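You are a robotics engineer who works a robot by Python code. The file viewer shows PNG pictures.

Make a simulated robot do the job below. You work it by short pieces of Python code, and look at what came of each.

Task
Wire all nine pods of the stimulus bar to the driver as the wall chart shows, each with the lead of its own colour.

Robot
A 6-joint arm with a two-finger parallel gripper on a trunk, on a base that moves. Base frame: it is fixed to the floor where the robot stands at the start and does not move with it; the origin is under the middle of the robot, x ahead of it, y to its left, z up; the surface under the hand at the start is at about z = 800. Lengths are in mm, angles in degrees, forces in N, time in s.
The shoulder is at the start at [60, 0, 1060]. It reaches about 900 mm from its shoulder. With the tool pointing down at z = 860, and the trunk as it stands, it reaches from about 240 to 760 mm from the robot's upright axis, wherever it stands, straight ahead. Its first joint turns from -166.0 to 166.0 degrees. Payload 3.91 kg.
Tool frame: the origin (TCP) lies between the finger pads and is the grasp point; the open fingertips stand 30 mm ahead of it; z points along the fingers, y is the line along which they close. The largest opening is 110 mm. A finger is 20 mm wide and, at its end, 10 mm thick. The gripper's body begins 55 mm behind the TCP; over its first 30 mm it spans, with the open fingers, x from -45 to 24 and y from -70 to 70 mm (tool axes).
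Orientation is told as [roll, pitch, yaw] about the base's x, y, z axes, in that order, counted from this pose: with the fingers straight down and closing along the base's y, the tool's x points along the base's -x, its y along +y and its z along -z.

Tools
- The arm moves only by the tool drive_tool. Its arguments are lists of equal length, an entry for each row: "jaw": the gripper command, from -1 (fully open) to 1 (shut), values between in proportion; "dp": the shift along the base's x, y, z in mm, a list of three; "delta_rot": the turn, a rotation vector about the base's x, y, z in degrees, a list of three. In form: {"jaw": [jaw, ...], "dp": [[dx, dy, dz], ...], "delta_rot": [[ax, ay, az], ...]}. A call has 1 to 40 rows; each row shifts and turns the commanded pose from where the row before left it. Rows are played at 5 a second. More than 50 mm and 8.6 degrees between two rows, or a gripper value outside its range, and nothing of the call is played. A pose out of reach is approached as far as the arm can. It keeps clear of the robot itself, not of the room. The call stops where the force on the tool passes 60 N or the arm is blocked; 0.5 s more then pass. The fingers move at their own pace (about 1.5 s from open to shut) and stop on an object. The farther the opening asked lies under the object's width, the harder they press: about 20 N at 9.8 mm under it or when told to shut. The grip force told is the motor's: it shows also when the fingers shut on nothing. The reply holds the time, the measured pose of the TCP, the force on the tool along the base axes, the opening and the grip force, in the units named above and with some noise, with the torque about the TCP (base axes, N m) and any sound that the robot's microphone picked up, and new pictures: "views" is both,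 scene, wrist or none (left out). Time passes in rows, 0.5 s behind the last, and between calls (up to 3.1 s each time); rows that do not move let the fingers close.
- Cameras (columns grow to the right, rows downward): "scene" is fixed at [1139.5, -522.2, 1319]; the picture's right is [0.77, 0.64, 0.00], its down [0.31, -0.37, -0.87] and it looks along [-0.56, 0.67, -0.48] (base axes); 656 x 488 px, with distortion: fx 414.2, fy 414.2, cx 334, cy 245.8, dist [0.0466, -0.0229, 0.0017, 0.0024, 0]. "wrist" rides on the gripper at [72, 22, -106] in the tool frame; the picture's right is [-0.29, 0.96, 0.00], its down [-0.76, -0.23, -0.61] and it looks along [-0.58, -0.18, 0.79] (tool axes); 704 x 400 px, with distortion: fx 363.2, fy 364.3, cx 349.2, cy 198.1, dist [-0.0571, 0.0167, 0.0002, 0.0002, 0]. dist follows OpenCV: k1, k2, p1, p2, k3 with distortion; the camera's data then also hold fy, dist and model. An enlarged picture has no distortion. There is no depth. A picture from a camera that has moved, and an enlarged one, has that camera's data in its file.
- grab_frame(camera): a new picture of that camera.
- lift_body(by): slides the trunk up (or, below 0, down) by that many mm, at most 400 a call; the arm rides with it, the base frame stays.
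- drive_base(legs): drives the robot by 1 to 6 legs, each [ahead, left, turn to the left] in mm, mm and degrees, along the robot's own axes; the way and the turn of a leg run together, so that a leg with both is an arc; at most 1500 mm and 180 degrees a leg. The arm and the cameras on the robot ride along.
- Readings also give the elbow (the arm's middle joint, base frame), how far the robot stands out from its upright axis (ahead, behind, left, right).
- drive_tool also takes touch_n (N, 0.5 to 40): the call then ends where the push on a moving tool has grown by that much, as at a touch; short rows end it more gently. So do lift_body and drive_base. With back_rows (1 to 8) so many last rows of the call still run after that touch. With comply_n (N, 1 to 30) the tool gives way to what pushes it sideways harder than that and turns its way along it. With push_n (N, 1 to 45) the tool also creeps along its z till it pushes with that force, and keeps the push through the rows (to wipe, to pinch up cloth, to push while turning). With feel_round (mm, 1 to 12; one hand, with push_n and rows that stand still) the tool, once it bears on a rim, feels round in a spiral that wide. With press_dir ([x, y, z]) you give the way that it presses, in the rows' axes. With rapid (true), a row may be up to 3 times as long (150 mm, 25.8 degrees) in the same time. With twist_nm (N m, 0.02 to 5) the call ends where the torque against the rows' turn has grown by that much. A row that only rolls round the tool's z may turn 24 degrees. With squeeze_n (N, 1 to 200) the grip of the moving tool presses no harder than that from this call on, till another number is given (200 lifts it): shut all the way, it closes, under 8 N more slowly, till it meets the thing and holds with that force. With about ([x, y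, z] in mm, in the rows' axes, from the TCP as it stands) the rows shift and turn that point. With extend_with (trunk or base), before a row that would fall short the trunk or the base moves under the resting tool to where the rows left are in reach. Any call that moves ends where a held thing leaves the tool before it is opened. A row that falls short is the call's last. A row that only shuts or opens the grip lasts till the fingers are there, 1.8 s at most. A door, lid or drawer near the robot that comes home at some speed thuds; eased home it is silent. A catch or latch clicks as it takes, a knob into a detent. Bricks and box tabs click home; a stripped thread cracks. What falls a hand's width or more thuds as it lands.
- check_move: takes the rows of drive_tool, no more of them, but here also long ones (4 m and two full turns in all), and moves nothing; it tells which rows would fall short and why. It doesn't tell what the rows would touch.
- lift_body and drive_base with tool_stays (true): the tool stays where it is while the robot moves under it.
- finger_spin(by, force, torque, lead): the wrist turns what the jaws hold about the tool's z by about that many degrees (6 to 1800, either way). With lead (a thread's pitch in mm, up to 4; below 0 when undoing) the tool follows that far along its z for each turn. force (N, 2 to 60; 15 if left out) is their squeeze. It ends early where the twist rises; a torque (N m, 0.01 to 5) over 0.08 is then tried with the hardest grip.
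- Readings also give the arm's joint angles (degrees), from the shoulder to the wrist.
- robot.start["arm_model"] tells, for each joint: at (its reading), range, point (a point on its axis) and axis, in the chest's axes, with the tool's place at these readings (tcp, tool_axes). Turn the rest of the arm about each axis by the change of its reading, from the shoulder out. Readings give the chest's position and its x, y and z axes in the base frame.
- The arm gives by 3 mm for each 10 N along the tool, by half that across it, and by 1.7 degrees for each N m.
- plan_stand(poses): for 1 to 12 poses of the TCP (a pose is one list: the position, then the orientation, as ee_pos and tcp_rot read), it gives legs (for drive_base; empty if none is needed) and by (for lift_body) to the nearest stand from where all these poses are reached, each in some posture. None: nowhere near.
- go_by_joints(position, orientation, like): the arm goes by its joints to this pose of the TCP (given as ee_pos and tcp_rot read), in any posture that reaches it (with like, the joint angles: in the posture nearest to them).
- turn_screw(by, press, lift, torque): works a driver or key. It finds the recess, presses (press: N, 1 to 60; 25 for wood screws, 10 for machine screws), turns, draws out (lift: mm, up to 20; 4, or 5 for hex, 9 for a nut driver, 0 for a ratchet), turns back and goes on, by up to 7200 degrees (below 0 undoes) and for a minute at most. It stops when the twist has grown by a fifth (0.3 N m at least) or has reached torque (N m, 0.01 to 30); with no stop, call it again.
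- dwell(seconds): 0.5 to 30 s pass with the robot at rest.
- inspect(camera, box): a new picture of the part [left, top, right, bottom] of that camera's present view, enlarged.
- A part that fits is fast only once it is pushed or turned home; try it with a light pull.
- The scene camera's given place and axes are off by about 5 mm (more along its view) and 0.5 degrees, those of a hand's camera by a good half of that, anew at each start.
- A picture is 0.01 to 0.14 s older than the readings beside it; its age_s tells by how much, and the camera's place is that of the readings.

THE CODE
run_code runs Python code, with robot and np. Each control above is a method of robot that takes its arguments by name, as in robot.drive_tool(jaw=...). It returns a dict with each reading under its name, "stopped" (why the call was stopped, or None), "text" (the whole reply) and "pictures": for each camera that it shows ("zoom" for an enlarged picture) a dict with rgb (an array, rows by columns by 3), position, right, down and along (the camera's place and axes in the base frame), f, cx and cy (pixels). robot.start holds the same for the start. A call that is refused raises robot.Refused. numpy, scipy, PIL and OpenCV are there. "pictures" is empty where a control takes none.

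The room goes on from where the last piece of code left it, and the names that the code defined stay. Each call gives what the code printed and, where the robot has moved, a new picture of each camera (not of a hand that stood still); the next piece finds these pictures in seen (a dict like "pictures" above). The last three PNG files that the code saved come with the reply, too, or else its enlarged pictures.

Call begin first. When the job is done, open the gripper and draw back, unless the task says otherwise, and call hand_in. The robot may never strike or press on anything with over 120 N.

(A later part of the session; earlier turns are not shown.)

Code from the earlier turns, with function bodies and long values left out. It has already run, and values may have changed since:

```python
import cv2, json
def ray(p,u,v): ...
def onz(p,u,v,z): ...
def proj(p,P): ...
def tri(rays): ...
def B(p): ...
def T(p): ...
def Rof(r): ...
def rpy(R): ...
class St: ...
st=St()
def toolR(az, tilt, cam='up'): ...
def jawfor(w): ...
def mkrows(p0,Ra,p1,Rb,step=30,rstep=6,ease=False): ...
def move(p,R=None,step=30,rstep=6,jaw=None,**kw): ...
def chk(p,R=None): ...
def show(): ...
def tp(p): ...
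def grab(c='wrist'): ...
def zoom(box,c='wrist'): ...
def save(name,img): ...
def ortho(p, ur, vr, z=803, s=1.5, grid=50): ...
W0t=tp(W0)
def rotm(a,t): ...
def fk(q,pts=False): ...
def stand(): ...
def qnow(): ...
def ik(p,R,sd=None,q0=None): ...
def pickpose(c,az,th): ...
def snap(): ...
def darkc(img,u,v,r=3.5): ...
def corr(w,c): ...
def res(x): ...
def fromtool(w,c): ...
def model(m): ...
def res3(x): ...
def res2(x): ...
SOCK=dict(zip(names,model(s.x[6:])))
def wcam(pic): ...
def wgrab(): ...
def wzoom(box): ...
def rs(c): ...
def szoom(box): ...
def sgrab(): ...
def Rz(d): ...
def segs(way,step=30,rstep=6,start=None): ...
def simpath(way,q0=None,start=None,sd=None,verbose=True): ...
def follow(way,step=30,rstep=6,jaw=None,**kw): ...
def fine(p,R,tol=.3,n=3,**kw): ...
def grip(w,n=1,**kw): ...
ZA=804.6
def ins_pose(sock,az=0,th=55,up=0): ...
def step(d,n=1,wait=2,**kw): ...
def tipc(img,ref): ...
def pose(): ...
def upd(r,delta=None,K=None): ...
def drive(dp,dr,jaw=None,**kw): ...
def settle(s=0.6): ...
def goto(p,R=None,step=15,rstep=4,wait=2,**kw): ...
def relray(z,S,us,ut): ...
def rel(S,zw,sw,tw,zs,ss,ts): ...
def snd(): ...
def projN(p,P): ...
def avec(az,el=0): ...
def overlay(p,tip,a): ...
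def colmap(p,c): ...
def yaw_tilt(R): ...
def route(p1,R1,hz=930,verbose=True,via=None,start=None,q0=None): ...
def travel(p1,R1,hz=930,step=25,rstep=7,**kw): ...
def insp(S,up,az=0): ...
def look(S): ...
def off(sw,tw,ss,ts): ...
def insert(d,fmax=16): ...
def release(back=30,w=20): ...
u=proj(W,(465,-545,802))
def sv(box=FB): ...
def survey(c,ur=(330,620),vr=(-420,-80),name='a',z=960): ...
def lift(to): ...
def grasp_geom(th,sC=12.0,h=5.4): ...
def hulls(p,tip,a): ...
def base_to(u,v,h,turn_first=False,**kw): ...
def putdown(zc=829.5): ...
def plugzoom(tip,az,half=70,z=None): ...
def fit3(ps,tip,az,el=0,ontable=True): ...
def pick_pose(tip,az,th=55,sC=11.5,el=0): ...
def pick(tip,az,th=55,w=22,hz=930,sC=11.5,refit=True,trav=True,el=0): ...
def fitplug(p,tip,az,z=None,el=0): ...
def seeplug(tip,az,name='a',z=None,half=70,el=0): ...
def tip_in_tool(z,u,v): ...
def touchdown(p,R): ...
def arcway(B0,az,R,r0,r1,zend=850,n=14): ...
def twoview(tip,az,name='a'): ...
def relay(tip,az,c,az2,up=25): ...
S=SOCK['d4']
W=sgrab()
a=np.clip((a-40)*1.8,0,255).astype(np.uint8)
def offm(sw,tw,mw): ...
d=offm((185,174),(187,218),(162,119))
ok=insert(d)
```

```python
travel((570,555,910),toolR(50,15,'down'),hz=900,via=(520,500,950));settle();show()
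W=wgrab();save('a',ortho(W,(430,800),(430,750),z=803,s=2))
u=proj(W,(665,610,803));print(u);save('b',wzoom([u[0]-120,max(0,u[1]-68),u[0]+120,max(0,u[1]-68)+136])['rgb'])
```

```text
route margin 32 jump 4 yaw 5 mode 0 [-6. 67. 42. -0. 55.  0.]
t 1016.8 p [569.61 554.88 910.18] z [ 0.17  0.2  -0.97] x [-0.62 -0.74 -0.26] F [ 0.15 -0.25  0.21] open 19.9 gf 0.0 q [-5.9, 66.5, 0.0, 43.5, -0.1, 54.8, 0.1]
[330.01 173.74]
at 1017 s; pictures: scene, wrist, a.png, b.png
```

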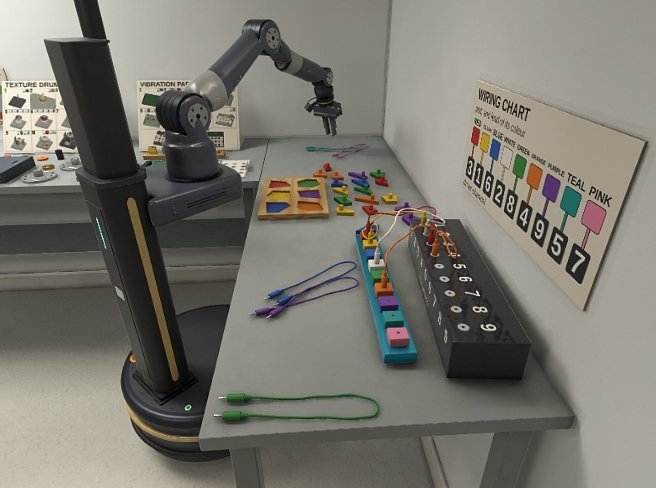

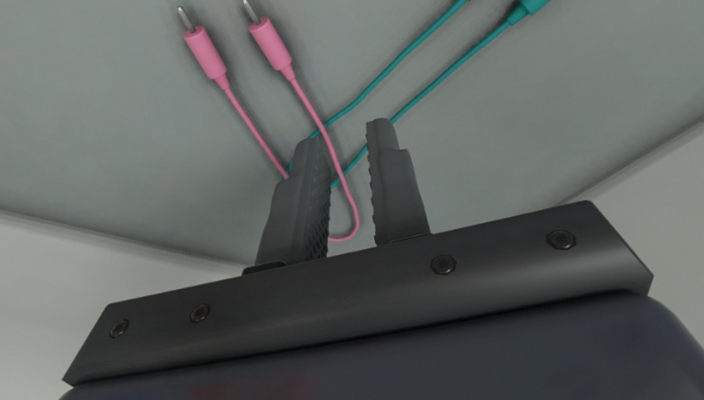

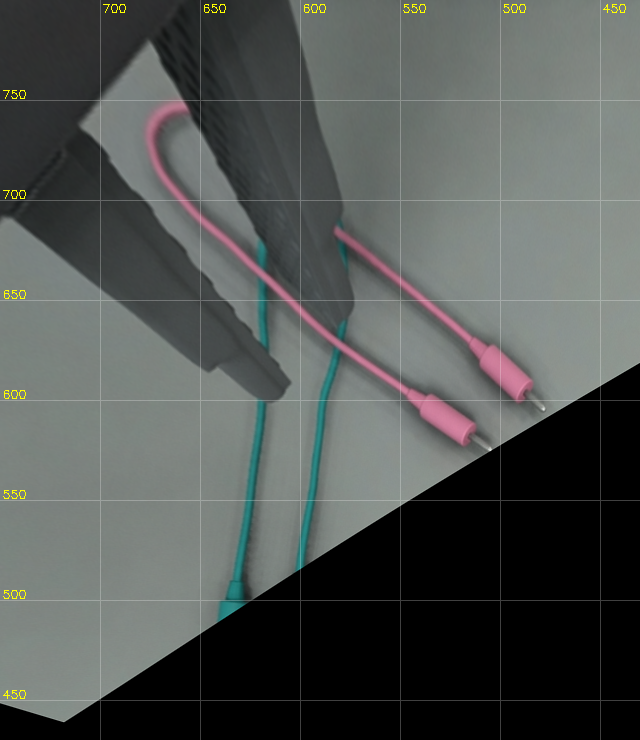

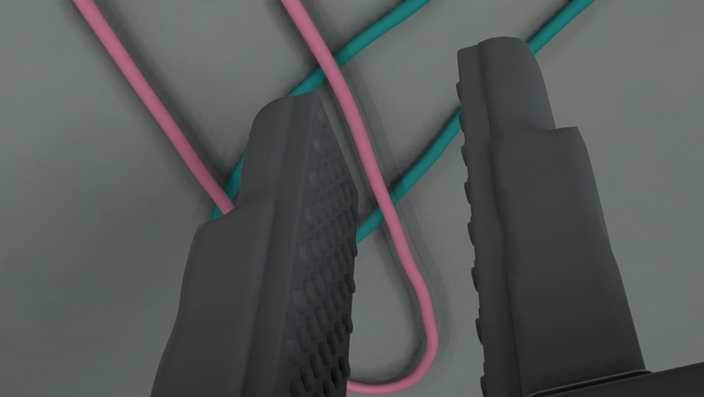

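```python
goto((560,500,900),toolR(50,5,'down'),step=10);settle()
tip,az=seeplug((576,505),-126,'c')
print(ik(*pick_pose(tip,az,0,5)))
pick(tip,az,th=0,sC=5,hz=890)
```

```text
plug [572.71 503.95 804.6 ] az -125.6 score 0.89
(array([-3.22, 82.99, 22.6 , -0.03, 74.45, -6.98]), np.float64(20.595678553812895))
route margin 21 jump 3 yaw 5 mode 0 [-3. 79. 23. -0. 78. -7.]
plug [573.28 503.62 804.6 ] az -124.9 score 0.95
touch dz 1.1 [-0.62 -0.68  2.45] open 11.2 19.9
t 1033.8 p [588.7  525.42 860.05] z [ 0. -0. -1.] x [-0.57 -0.82  0.  ] F [ 0.37 -1.77 -0.5 ] open 11.2 gf 20.2 q [-3.0, 79.7, 0.0, 23.9, -0.2, 76.4, -7.7]
at 1034 s; pictures: scene, wrist, c.png, a.png, b.png
```

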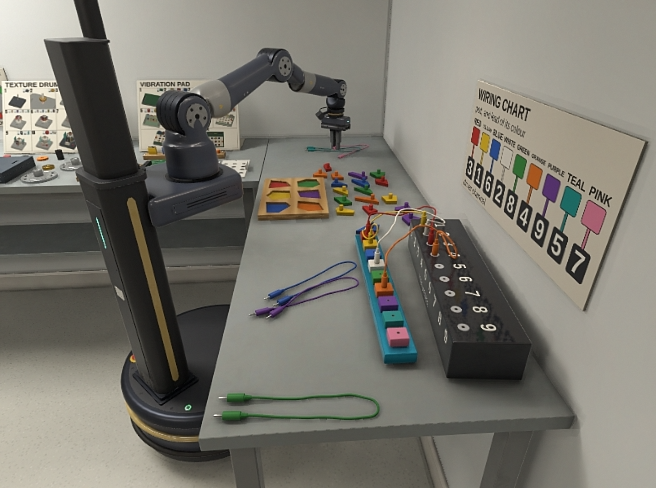

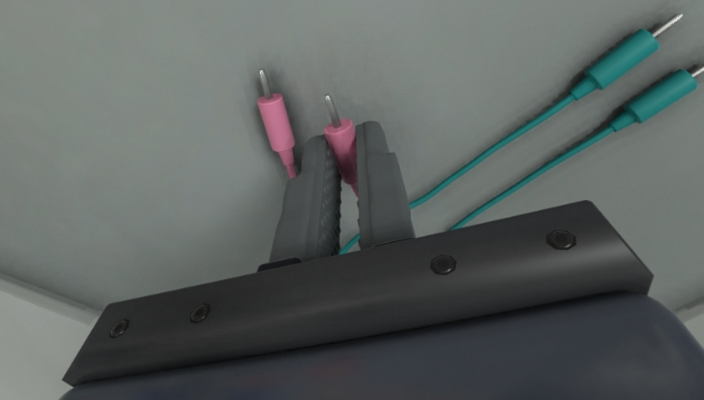

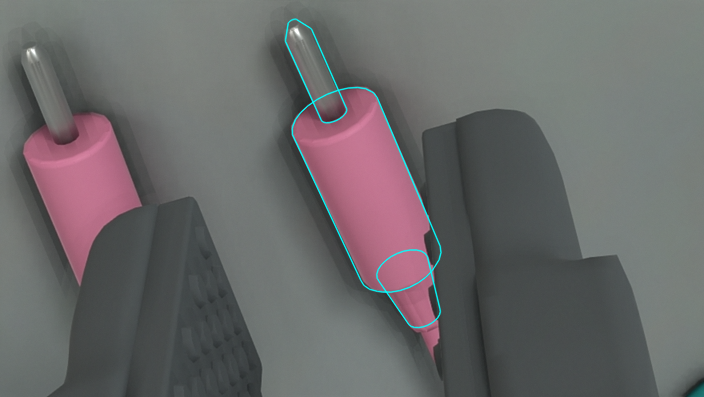

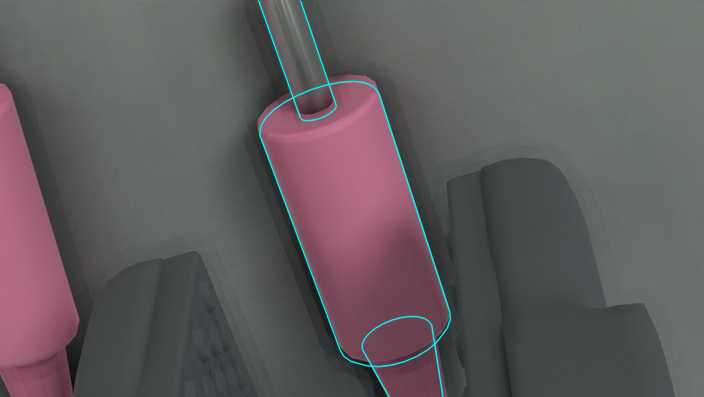

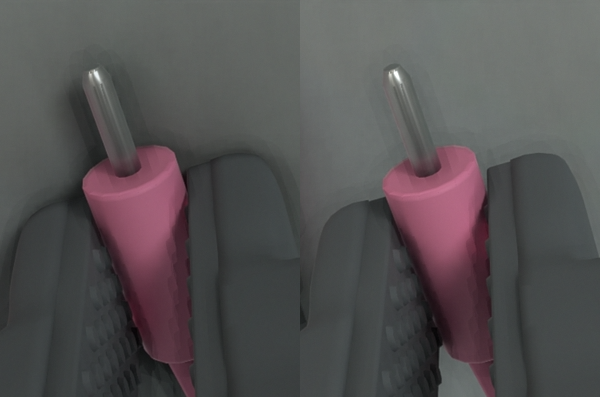

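```python
lift(1148)
Rc=toolR(-128,-45,'up')
way=[((620,570,1020),toolR(-128,-30,'up')),((630,580,1130),Rc),((630,575,1210),Rc),((615,560,1280),Rc),((600,540,1335),Rc)]
mm,mj,q=simpath(way);ims=[]
FB=[295,85,395,185]
if mm>2:
    follow(way[:1],step=12)
    for w in way[1:]:
        follow([w],step=7);settle();ims.append(sv(FB))
    show();save('a',np.hstack(ims))
```

```text
margin 25 maxjump 4 min|q6| 31 end [-2. 40. 39.  5. 56. -7.]
t 1053.3 p [ 599.25  539.13 1335.66] z [ 0.44  0.56 -0.71] x [-0.44 -0.56 -0.71] F [-0.16  0.28 -0.32] open 11.2 gf 20.0 q [-1.9, 39.8, 0.0, 39.0, 4.9, 56.3, -6.7]
at 1054 s; pictures: scene, wrist, a.png
```

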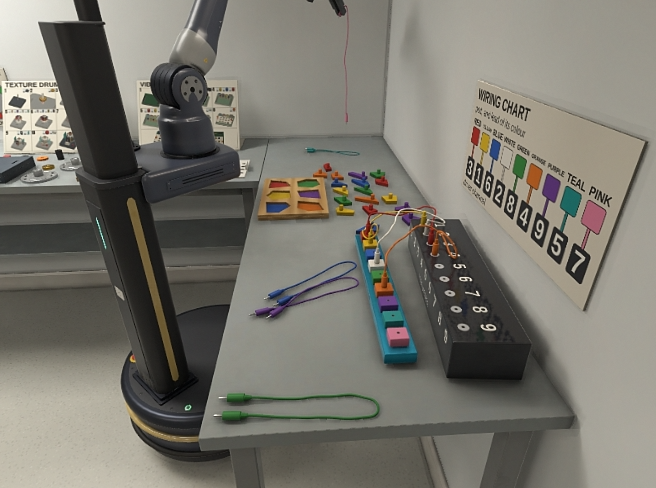

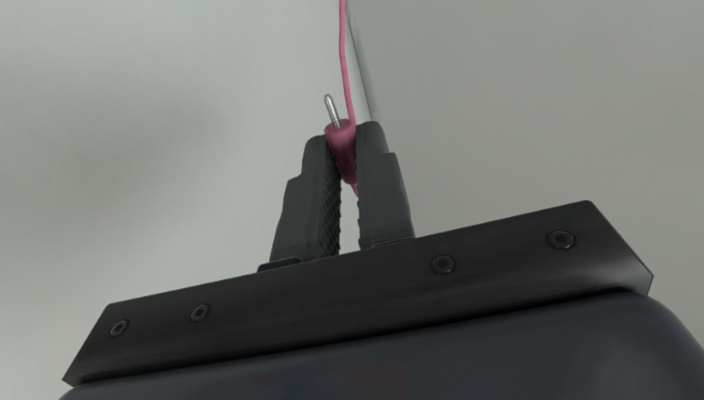

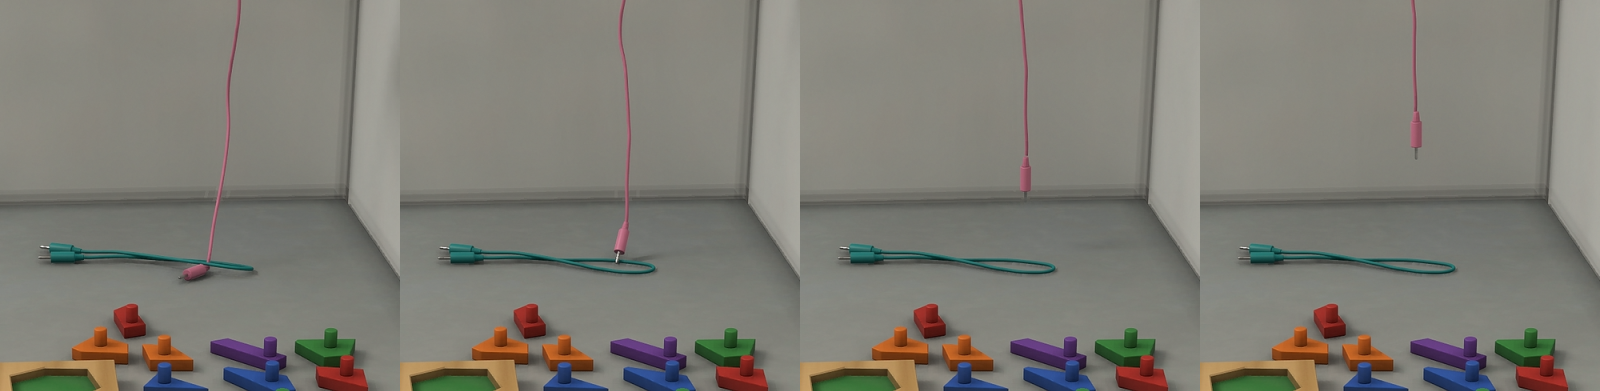

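```python
w0=[((460,620,1310),toolR(-110,-42,'up')),((350,655,1275),toolR(-92,-40,'up'))]
w1=[((350,655,1225),toolR(-92,-40,'up')),((352,570,1210),toolR(-90,-30,'up')),((355,470,1145),toolR(-90,-15,'up')),((360,370,1020),toolR(-90,0,'up')),((365,310,890),toolR(-90,0,'up')),((365,300,850),toolR(-90,0,'up'))]
mm,mj,q=simpath(w0+w1)
if mm>2:
    follow(w0,step=8,rstep=3);settle(3);follow(w1[:2],step=7,rstep=3);follow(w1[2:],step=10,rstep=3);putdown()
    travel((450,540,960),toolR(60,5,'down'),hz=950);settle();show()
    W=wgrab();save('a',ortho(W,(280,750),(380,800),z=ZA,s=1.8));save('b',szoom([250,115,400,200])['rgb'])
```

```text
margin 39 maxjump 3 min|q6| 18 end [ -5.  54. 107.  -0.  18. -41.]
put [364.01 301.67 829.27] [-0.19  1.06  4.5 ]
route margin 43 jump 3 yaw -30 mode 0 [-14.  61.  58.   0.  56.  -2.]
t 1100.7 p [449.74 539.93 959.52] z [ 0.04  0.08 -1.  ] x [-0.5  -0.86 -0.09] F [-0.36 -0.09  0.16] open 23.8 gf 0.0 q [-13.6, 60.3, 0.0, 58.6, 0.4, 55.8, -2.2]
at 1101 s; pictures: scene, wrist, a.png, b.png
```

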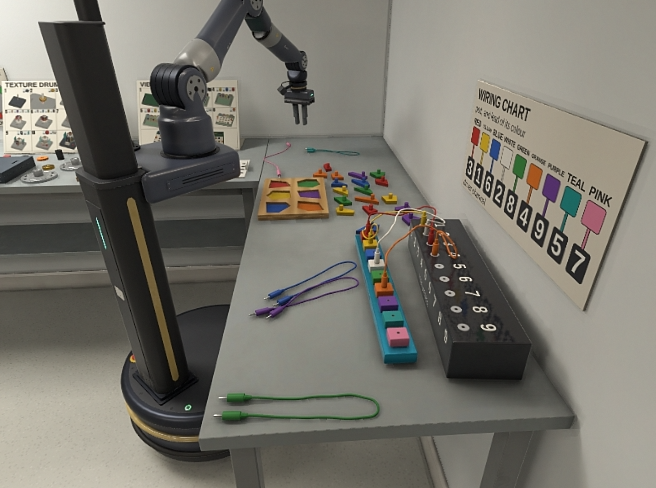

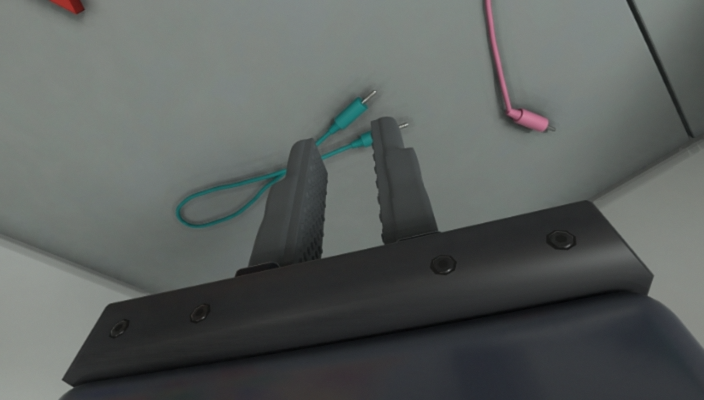

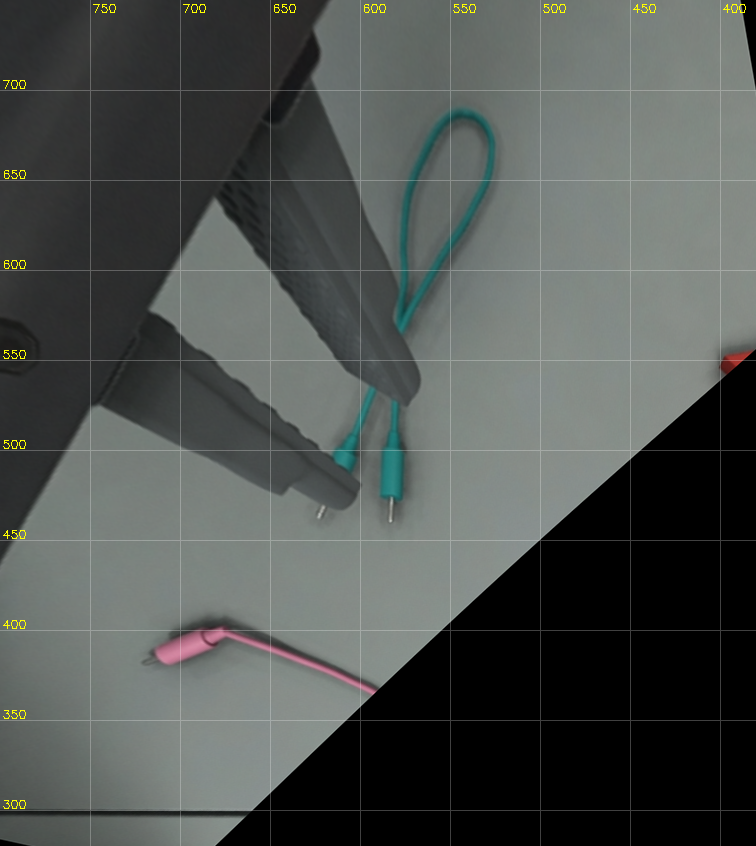

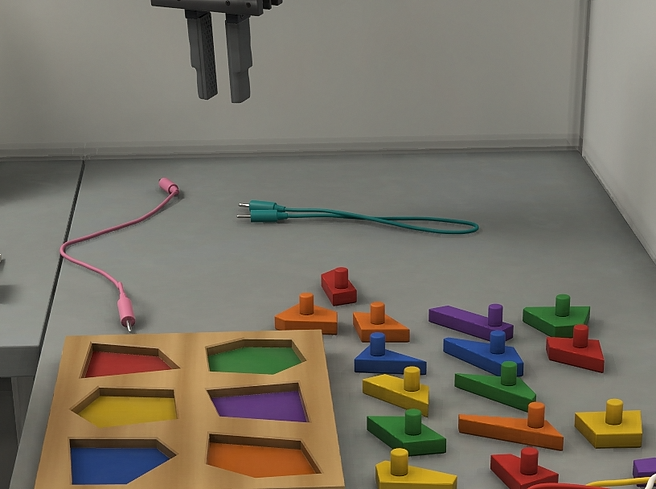

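```python
lift(1080);goto((470,590,910),toolR(-20,0,'down'),step=12,rstep=6);settle();show()
tip,az=seeplug((462,623),157,'c')
print(ik(*pick_pose(tip,az,0,5)))
pick(tip,az,th=0,sC=6,hz=880,w=20)
```

```text
t 1106.0 p [469.2  590.16 910.27] z [ 0. -0. -1.] x [-0.94  0.34 -0.01] F [0.25 0.27 0.19] open 23.8 gf 0.1 q [-14.8, 70.8, 0.0, 33.3, -0.3, 76.0, 78.9]
plug [462.61 621.89 804.6 ] az 156.5 score 0.91
(array([-14.26,  85.26,  17.89,  -0.02,  76.88,  81.95]), np.float64(15.889617966902307))
route margin 17 jump 1 yaw -4 mode 0 [-14.  81.  19.  -0.  80.  82.]
plug [462.16 622.09 804.6 ] az 156.4 score 0.88
touch dz -0.1 [-0.65 -0.73  2.57] open 10.6 20.0
t 1120.6 p [485.38 612.19 858.82] z [-0. -0. -1.] x [-0.92  0.4   0.  ] F [ 0.43 -0.85 -0.7 ] open 10.6 gf 19.7 q [-14.4, 82.0, 0.0, 19.4, 0.1, 78.9, 82.0]
at 1121 s; pictures: scene, wrist, c.png, a.png, b.png
```

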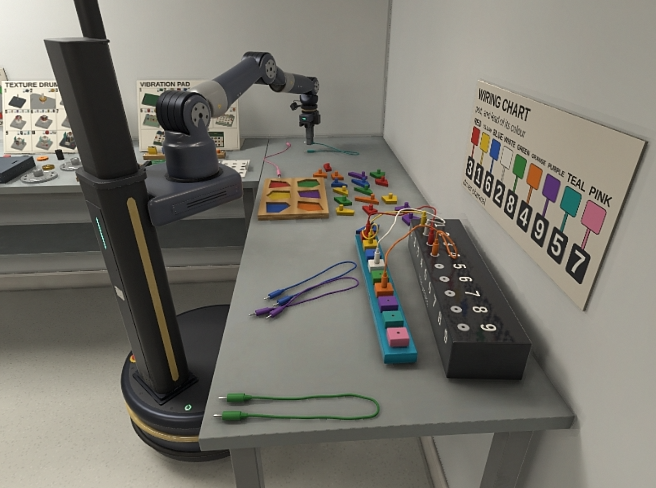

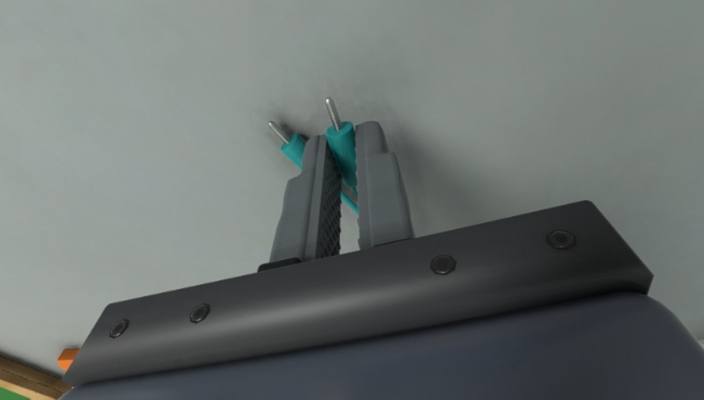

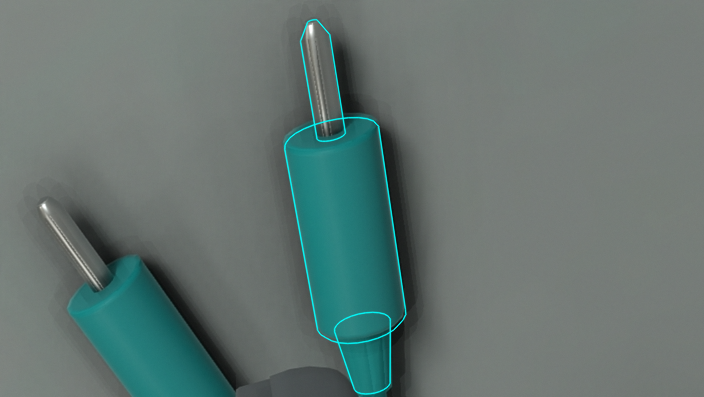

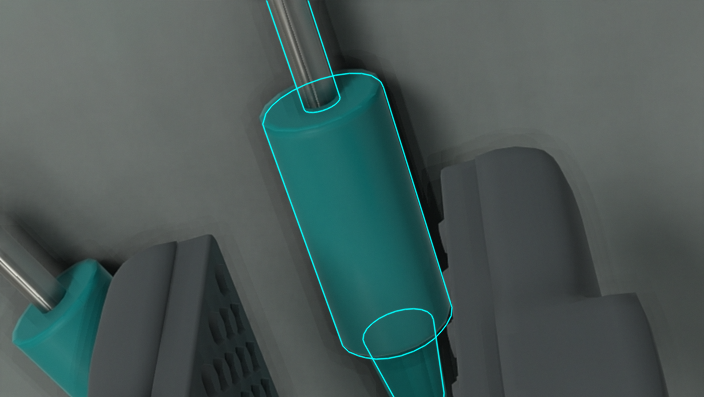

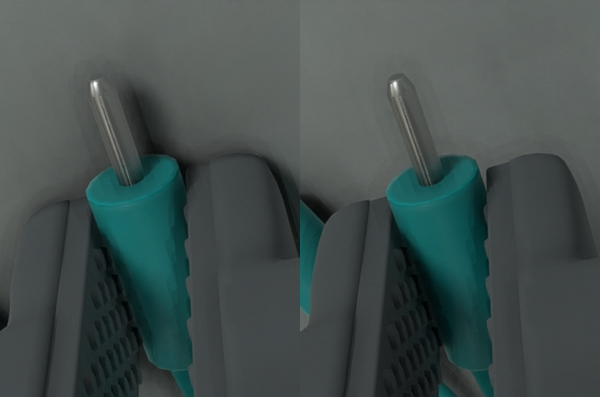

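```python
lift(1148)
Rc=toolR(-130,-38,'up')
way=[((500,575,1000),toolR(175,-15,'up')),((510,560,1130),toolR(-150,-35,'up')),((500,545,1220),Rc),((490,520,1290),Rc),((480,490,1345),Rc)]
wayA=[((450,200,1345),toolR(-135,-33,'up')),((430,-150,1340),toolR(-150,-25,'up'))]
mm,mj,q=simpath(way+wayA)
if mm>2:
    follow(way[:2],step=12,rstep=4);follow(way[2:],step=8);settle(1);show();save('a',szoom([250,0,420,200])['rgb'])
```

```text
margin 20 maxjump 5 min|q6| 42 end [ 89.   1.  82.  24.  90. -74.]
t 1133.9 p [ 480.15  490.3  1345.6 ] z [ 0.39  0.47 -0.79] x [-0.5  -0.61 -0.61] F [ 0.16  0.11 -0.49] open 10.6 gf 20.3 q [-9.3, 22.9, 0.0, 60.0, -2.3, 59.4, 3.8]
at 1135 s; pictures: scene, wrist, a.png
```

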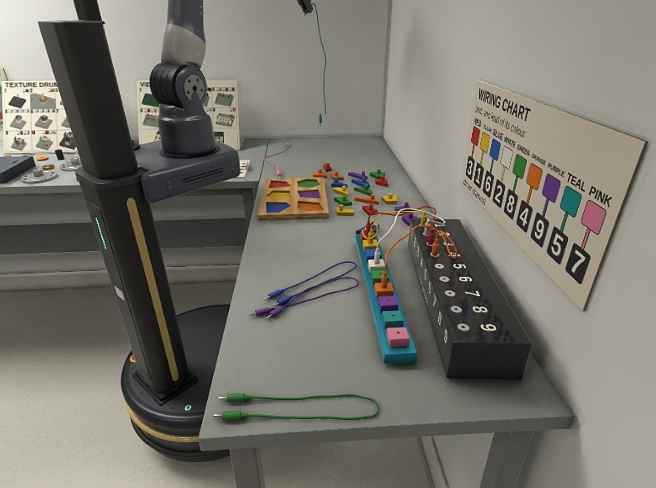

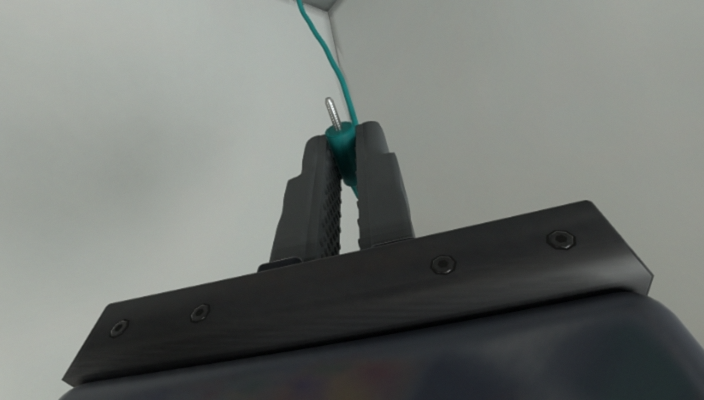

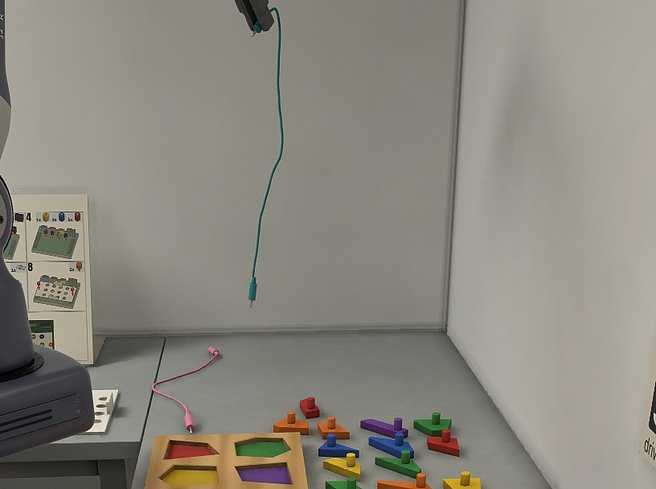

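```python
follow(wayA,step=12,rstep=3);settle(1)
base_to(10,-410,0,turn_first=True,tool_stays=True)
Rl=toolR(-88,0,'up')
way=[((405,-205,1310),toolR(-115,-10,'up')),((410,-220,1300),Rl)]
mm,mj,q=simpath(way);follow(way,step=4,rstep=2);settle(4);show()
Zs=szoom([220,0,400,280]);save('c',Zs['rgb']);print(proj(Zs,(410,-180,840)),proj(Zs,(410,-180,800)))
way=arcway((410,-180),-88,Rl,468,462)
mm,mj,q=simpath(way)
if mm>2:
    follow(way[:1],step=4);follow(way[1:5],step=8);ims=[sv([215,170,425,380])]
    follow(way[5:],step=10);settle();show()
    putdown();pA=pose()[0]
    travel(pA+[0,0,250],toolR(0,-10,'down'),hz=950);lift(950);settle();show()
    ims.append(sv([215,190,425,400]));save('a',np.hstack(ims))
    W=wgrab();save('b',ortho(W,(330,620),(-760,-450),z=ZA,s=2))
```

```text
base None [   9.55 -405.33    0.3  1148.9 ] []
margin 21 maxjump 4 min|q6| 73 end [-28.  13.  73.  -0.  94. -63.]
t 1179.8 p [ 409.32 -219.2  1299.67] z [-0. -0. -1.] x [ 0.03 -1.    0.  ] F [ 0.06 -0.01 -0.32] open 10.6 gf 20.4 q [-28.7, 12.4, 0.0, 73.5, -0.1, 94.1, -63.0]
[290.84 386.74] [292.36 410.32]
margin 24 maxjump 3 min|q6| 28 end [  34.   58.   93.   -0.   28. -125.]
t 1200.1 p [ 425.16 -637.48  850.5 ] z [ 0.  0. -1.] x [ 0.03 -1.    0.  ] F [-0.15 -0.45  0.06] open 10.6 gf 20.0 q [33.3, 58.0, 0.0, 94.0, -0.1, 28.0, -124.9]
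put [ 425.48 -637.55  829.71] [0.57 0.21 1.67]
route margin 37 jump 3 yaw -92 mode 0 [ 31.  29.  82.  -5.  78. -29.]
t 1218.5 p [ 425.51 -636.32  931.28] z [-0.17 -0.   -0.98] x [-0.98  0.    0.17] F [ 0.12  0.18 -0.02] open 23.6 gf 0.1 q [30.8, 29.4, 0.0, 81.9, -5.2, 77.4, -29.1]
at 1219 s; pictures: scene, wrist, c.png, a.png, b.png
```

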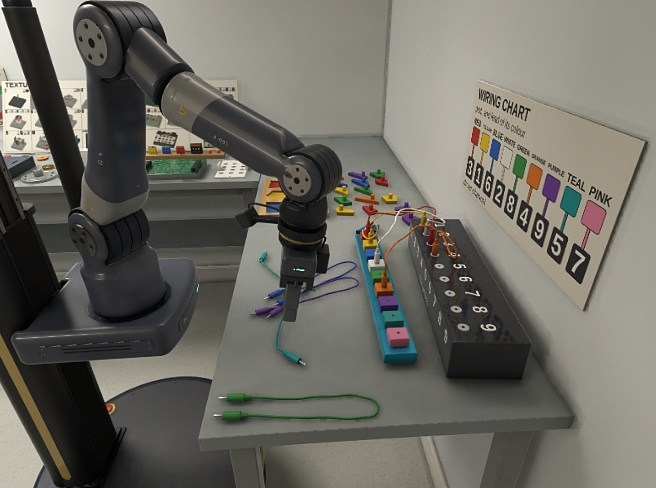

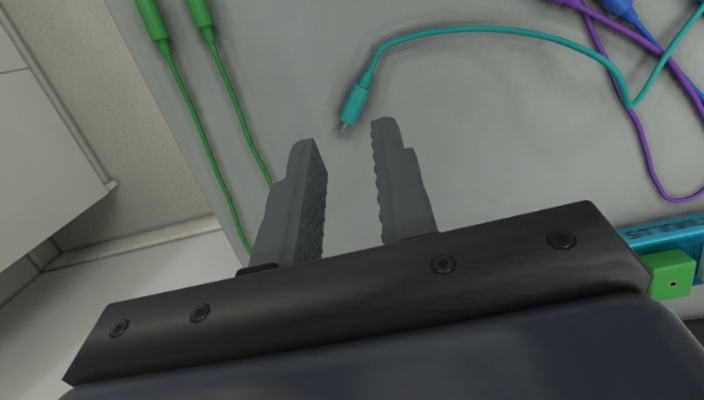

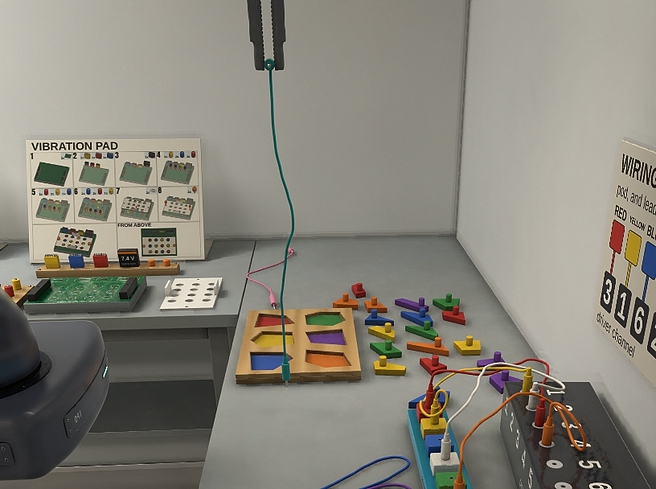

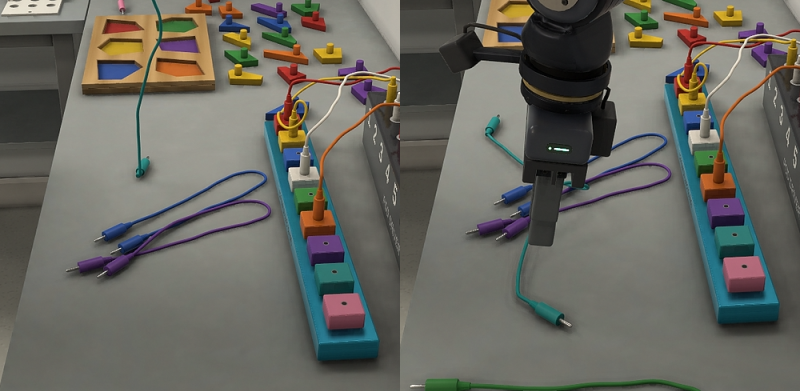

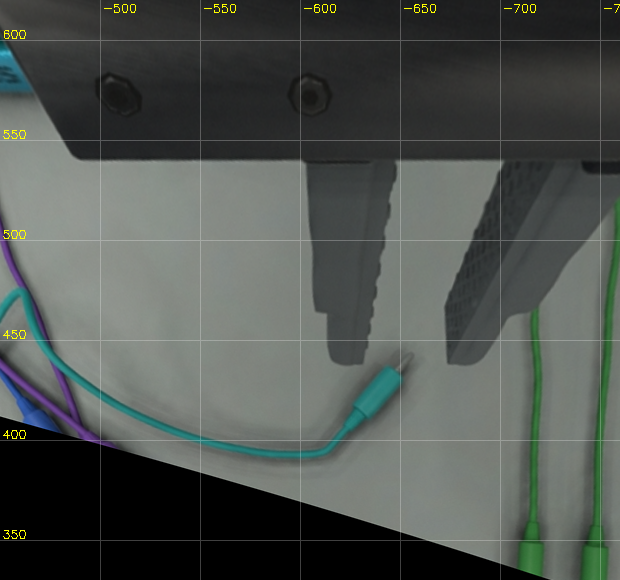

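```python
t,a_,e_=twoview((442,-656),-44)
for th in (45,50,55): print(th,*ik(*pick_pose(t,a_,th)))
save('b',szoom([215,220,395,400])['rgb'])
```

```text
tip [ 443.57 -655.96  805.38] az -40.4 el -4.4 score 0.93
45 [  29.37   27.64  126.41 -155.98   20.07  -14.66] 8.021111428373132
50 [  28.72   29.79  129.05 -161.07   29.54   -8.85] 2.925656456012149
55 [  28.05   32.8   131.29 -163.56   39.56   -5.5 ] 0.43613987846802615
at 1223 s; pictures: scene, wrist, a.png, b.png
```

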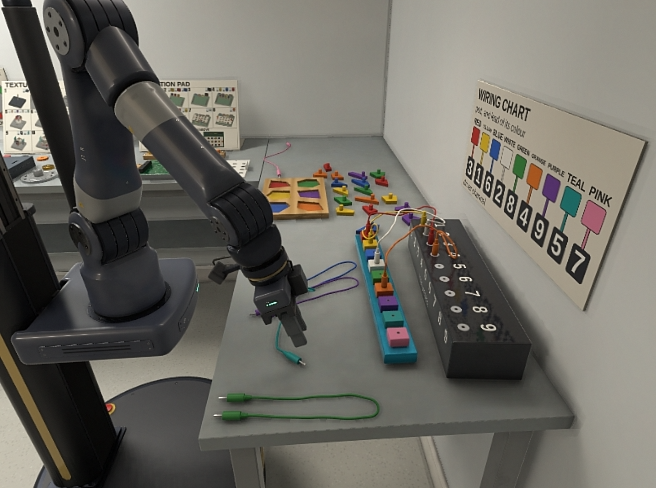

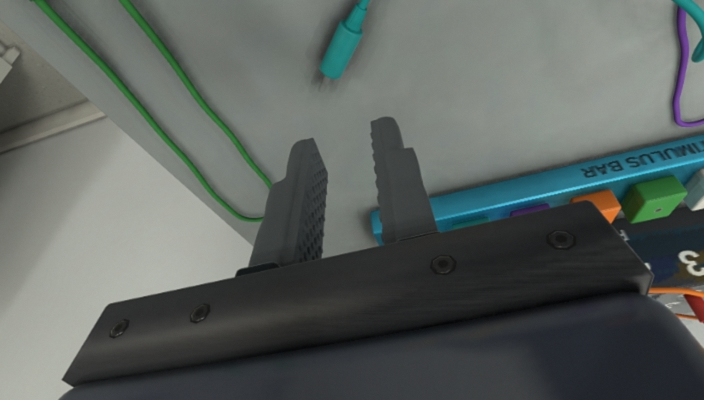

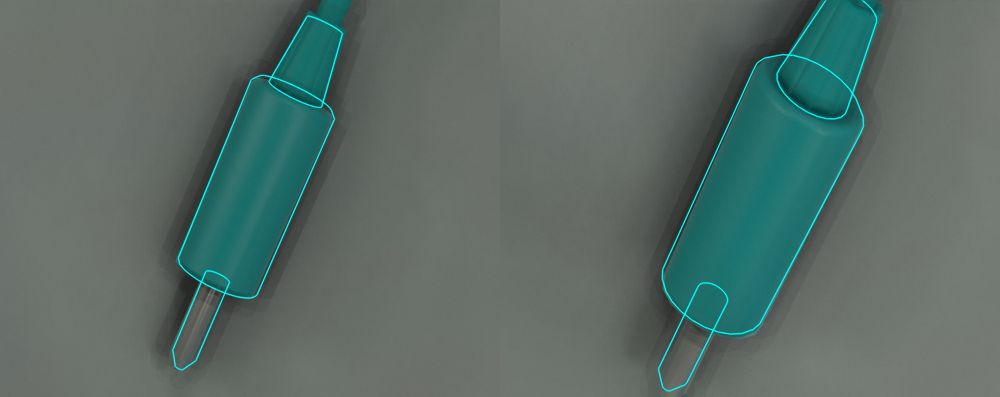

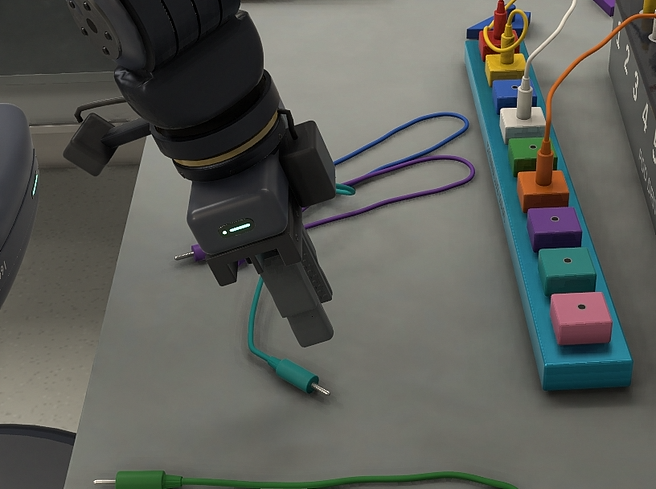

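```python
print([onz(W0t,*uv,0).round() for uv in [(48,113),(42,241),(104,207),(150,228)]])
goto((440,-620,1000),toolR(0,0,'down'),step=15);settle();W=wgrab();save('a',ortho(W,(-200,900),(-1500,-400),z=0,s=.6,grid=100))
sd=stand();sd[0]=-15;sd[1]=-500
for th in (50,55): print(th,*ik(*pick_pose(t,a_,th),sd))
```

```text
[array([ -405., -1222.,     0.]), array([ -417., -1963.,     0.]), array([ -169., -1592.,     0.]), array([   34., -1619.,     0.])]
50 [   5.81   29.58  129.65 -129.28   34.53  -21.06] 22.350693278908864
55 [   3.97   32.75  131.5  -134.11   43.09  -13.83] 20.500684244857325
at 1225 s; pictures: scene, wrist, a.png
```

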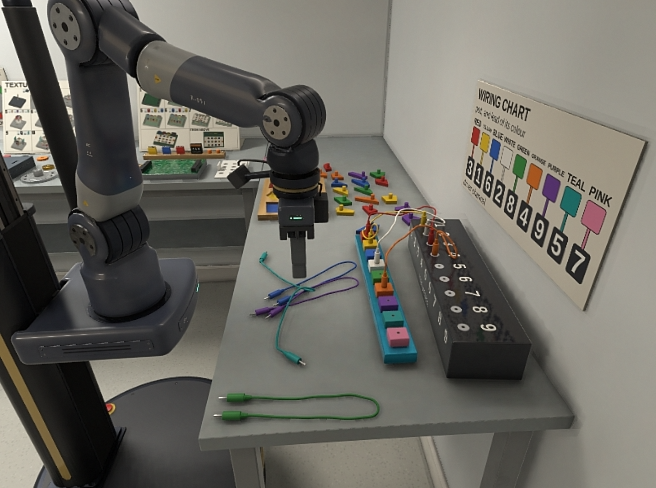

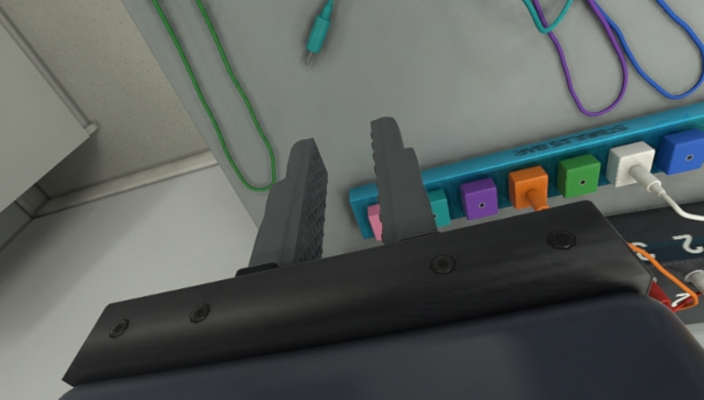

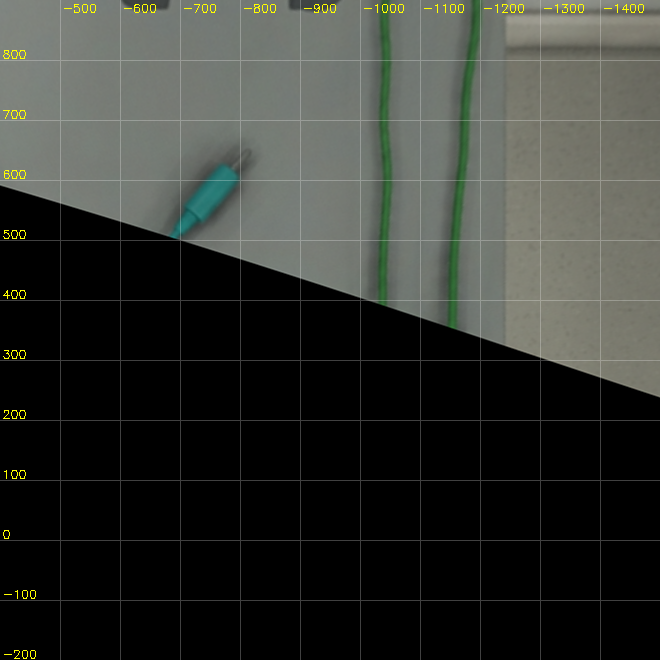

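```python
base_to(-15,-500,0)
pick(t,a_,th=55,hz=930)
```

```text
base None [ -14.75 -499.9     0.4   951.2 ] []
route margin 21 jump 7 yaw 140 mode 0 [   4.   22.  131. -123.   36.  -28.]
plug [ 444.66 -656.66  804.6 ] az -41.4 score 0.95
touch dz 0.5 [-0.5   0.1   2.86] open 10.8 20.1
t 1243.6 p [ 408.59 -624.1   854.88] z [ 0.61 -0.55 -0.57] x [ 0.42 -0.38  0.82] F [-1.27 -0.57 -0.6 ] open 10.8 gf 19.8 q [3.3, 26.1, 0.0, 130.6, -125.1, 38.9, -23.2]
at 1244 s; pictures: scene, wrist, a.png, b.png
```

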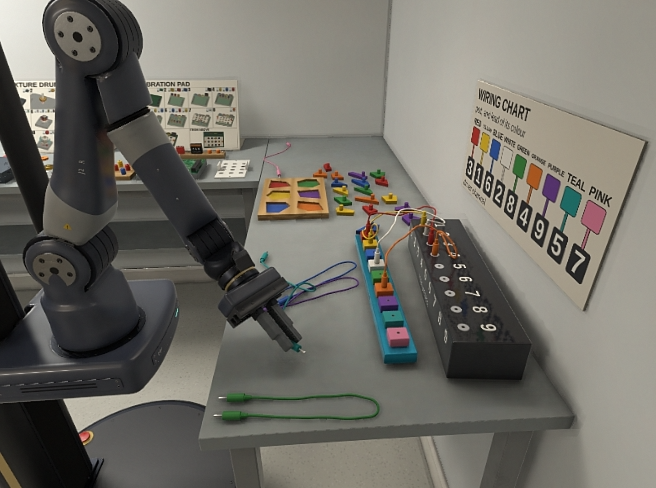

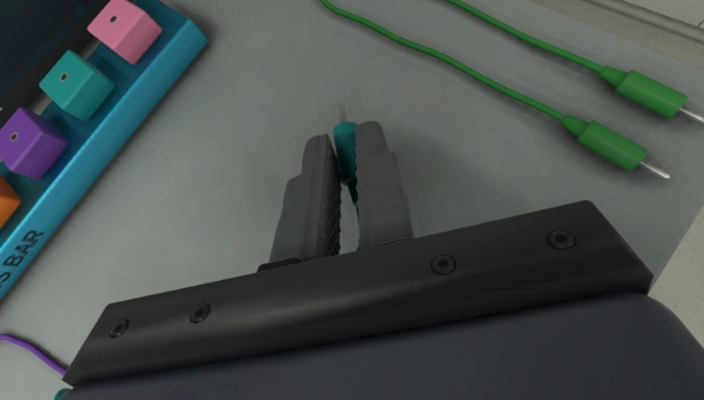

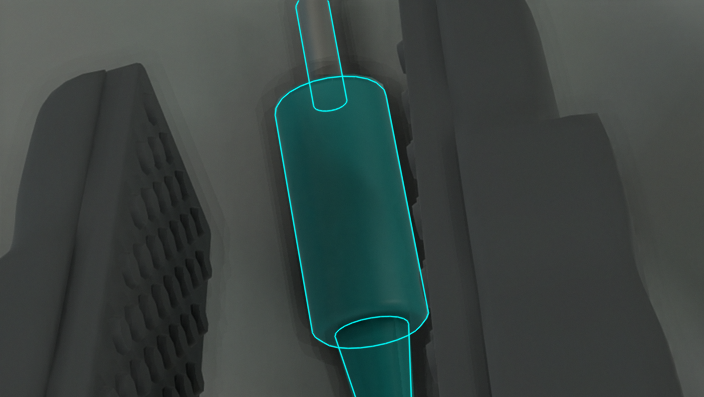

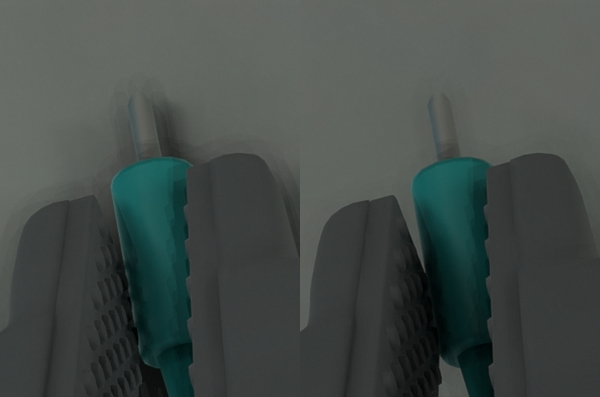

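```python
TT=tip_in_tool(st.Zg,287,94);print(TT)
S=SOCK['p8'];pi_,Ri=insp(S,6)
travel((500,-620,940),Ri,hz=910,step=12,rstep=6)
goto(pi_+[-10,-10,45],Ri,step=10,wait=0);goto(pi_+[0,0,15],Ri,step=10,wait=0);goto(pi_,Ri,step=5);show()
save('a',szoom([230,200,470,380])['rgb']);look(S)
```

```text
[12.25 -0.39 51.31]
route margin 22 jump 8 yaw -138 mode 0 [ 20.  18. 103.  24.  28. -38.]
t 1257.6 p [ 585.39 -585.07  895.53] z [ 0.57  0.   -0.82] x [-0.82 -0.   -0.57] F [-0.05  0.2  -0.34] open 10.8 gf 20.3 q [11.6, 32.1, 0.0, 91.5, 17.2, 23.0, -25.4]
wrist sock [183.49 172.01] tip [193.51 239.98] scene sock [602.22 256.31] tip [607.03 195.68]
at 1258 s; pictures: scene, wrist, a.png, b.png
```

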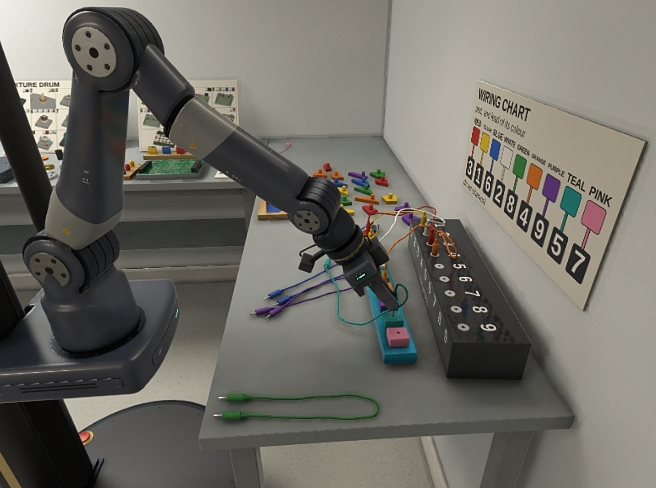

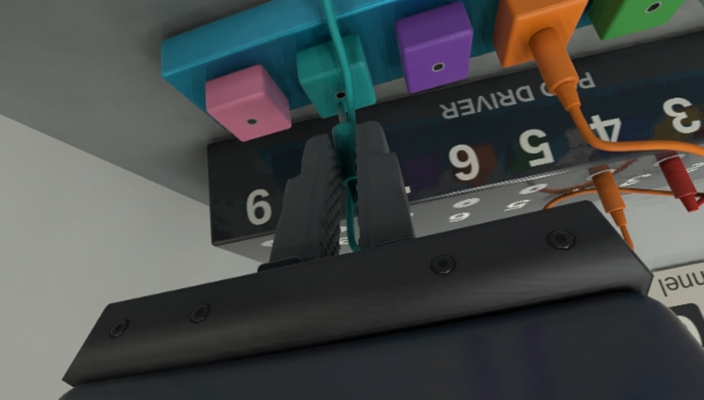

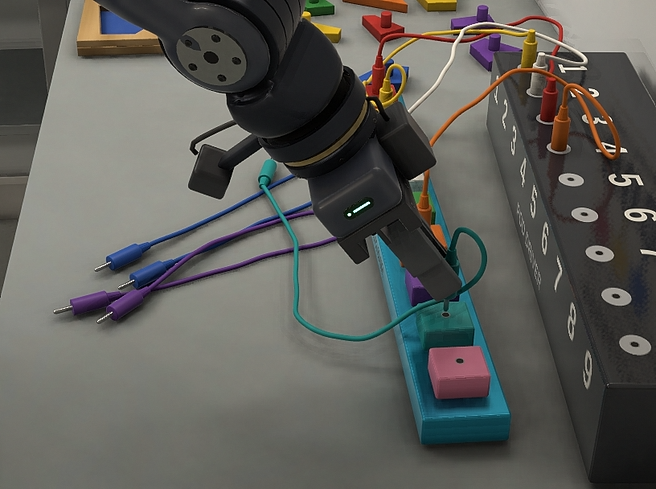

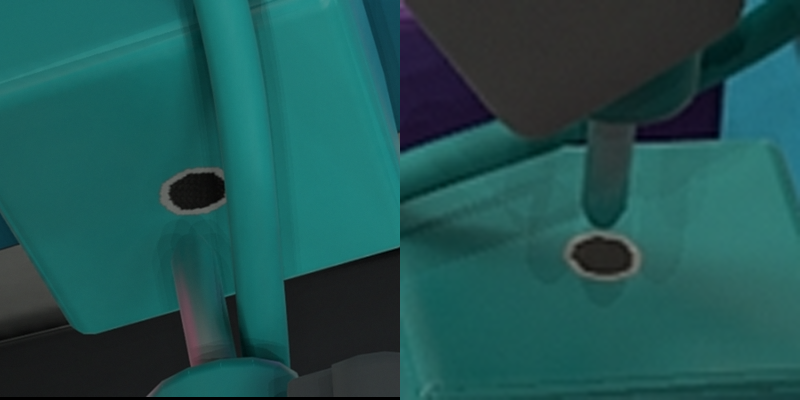

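```python
way=[insp(S,20,0),insp(S,20,40),insp(S,6,40)]
mm,mj,q=simpath(way)
if mm>3:
    follow(way,step=5,rstep=3);goto(*way[-1]);show();save('a',szoom([310,240,470,380])['rgb']);look(S)
```

```text
margin 61 maxjump 7 min|q6| 25 end [ 21.  39.  80.  41.  50. -85.]
t 1262.8 p [ 589.25 -597.39  895.77] z [ 0.44  0.37 -0.82] x [-0.63 -0.52 -0.58] F [-0.06 -0.09  0.08] open 10.8 gf 20.3 q [21.0, 38.9, 0.0, 80.1, 40.9, 50.1, -84.7]
wrist sock [179.85 170.08] tip [193.51 239.98] scene sock [602.22 256.31] tip [605.26 191.23]
at 1263 s; pictures: scene, wrist, a.png, b.png
```

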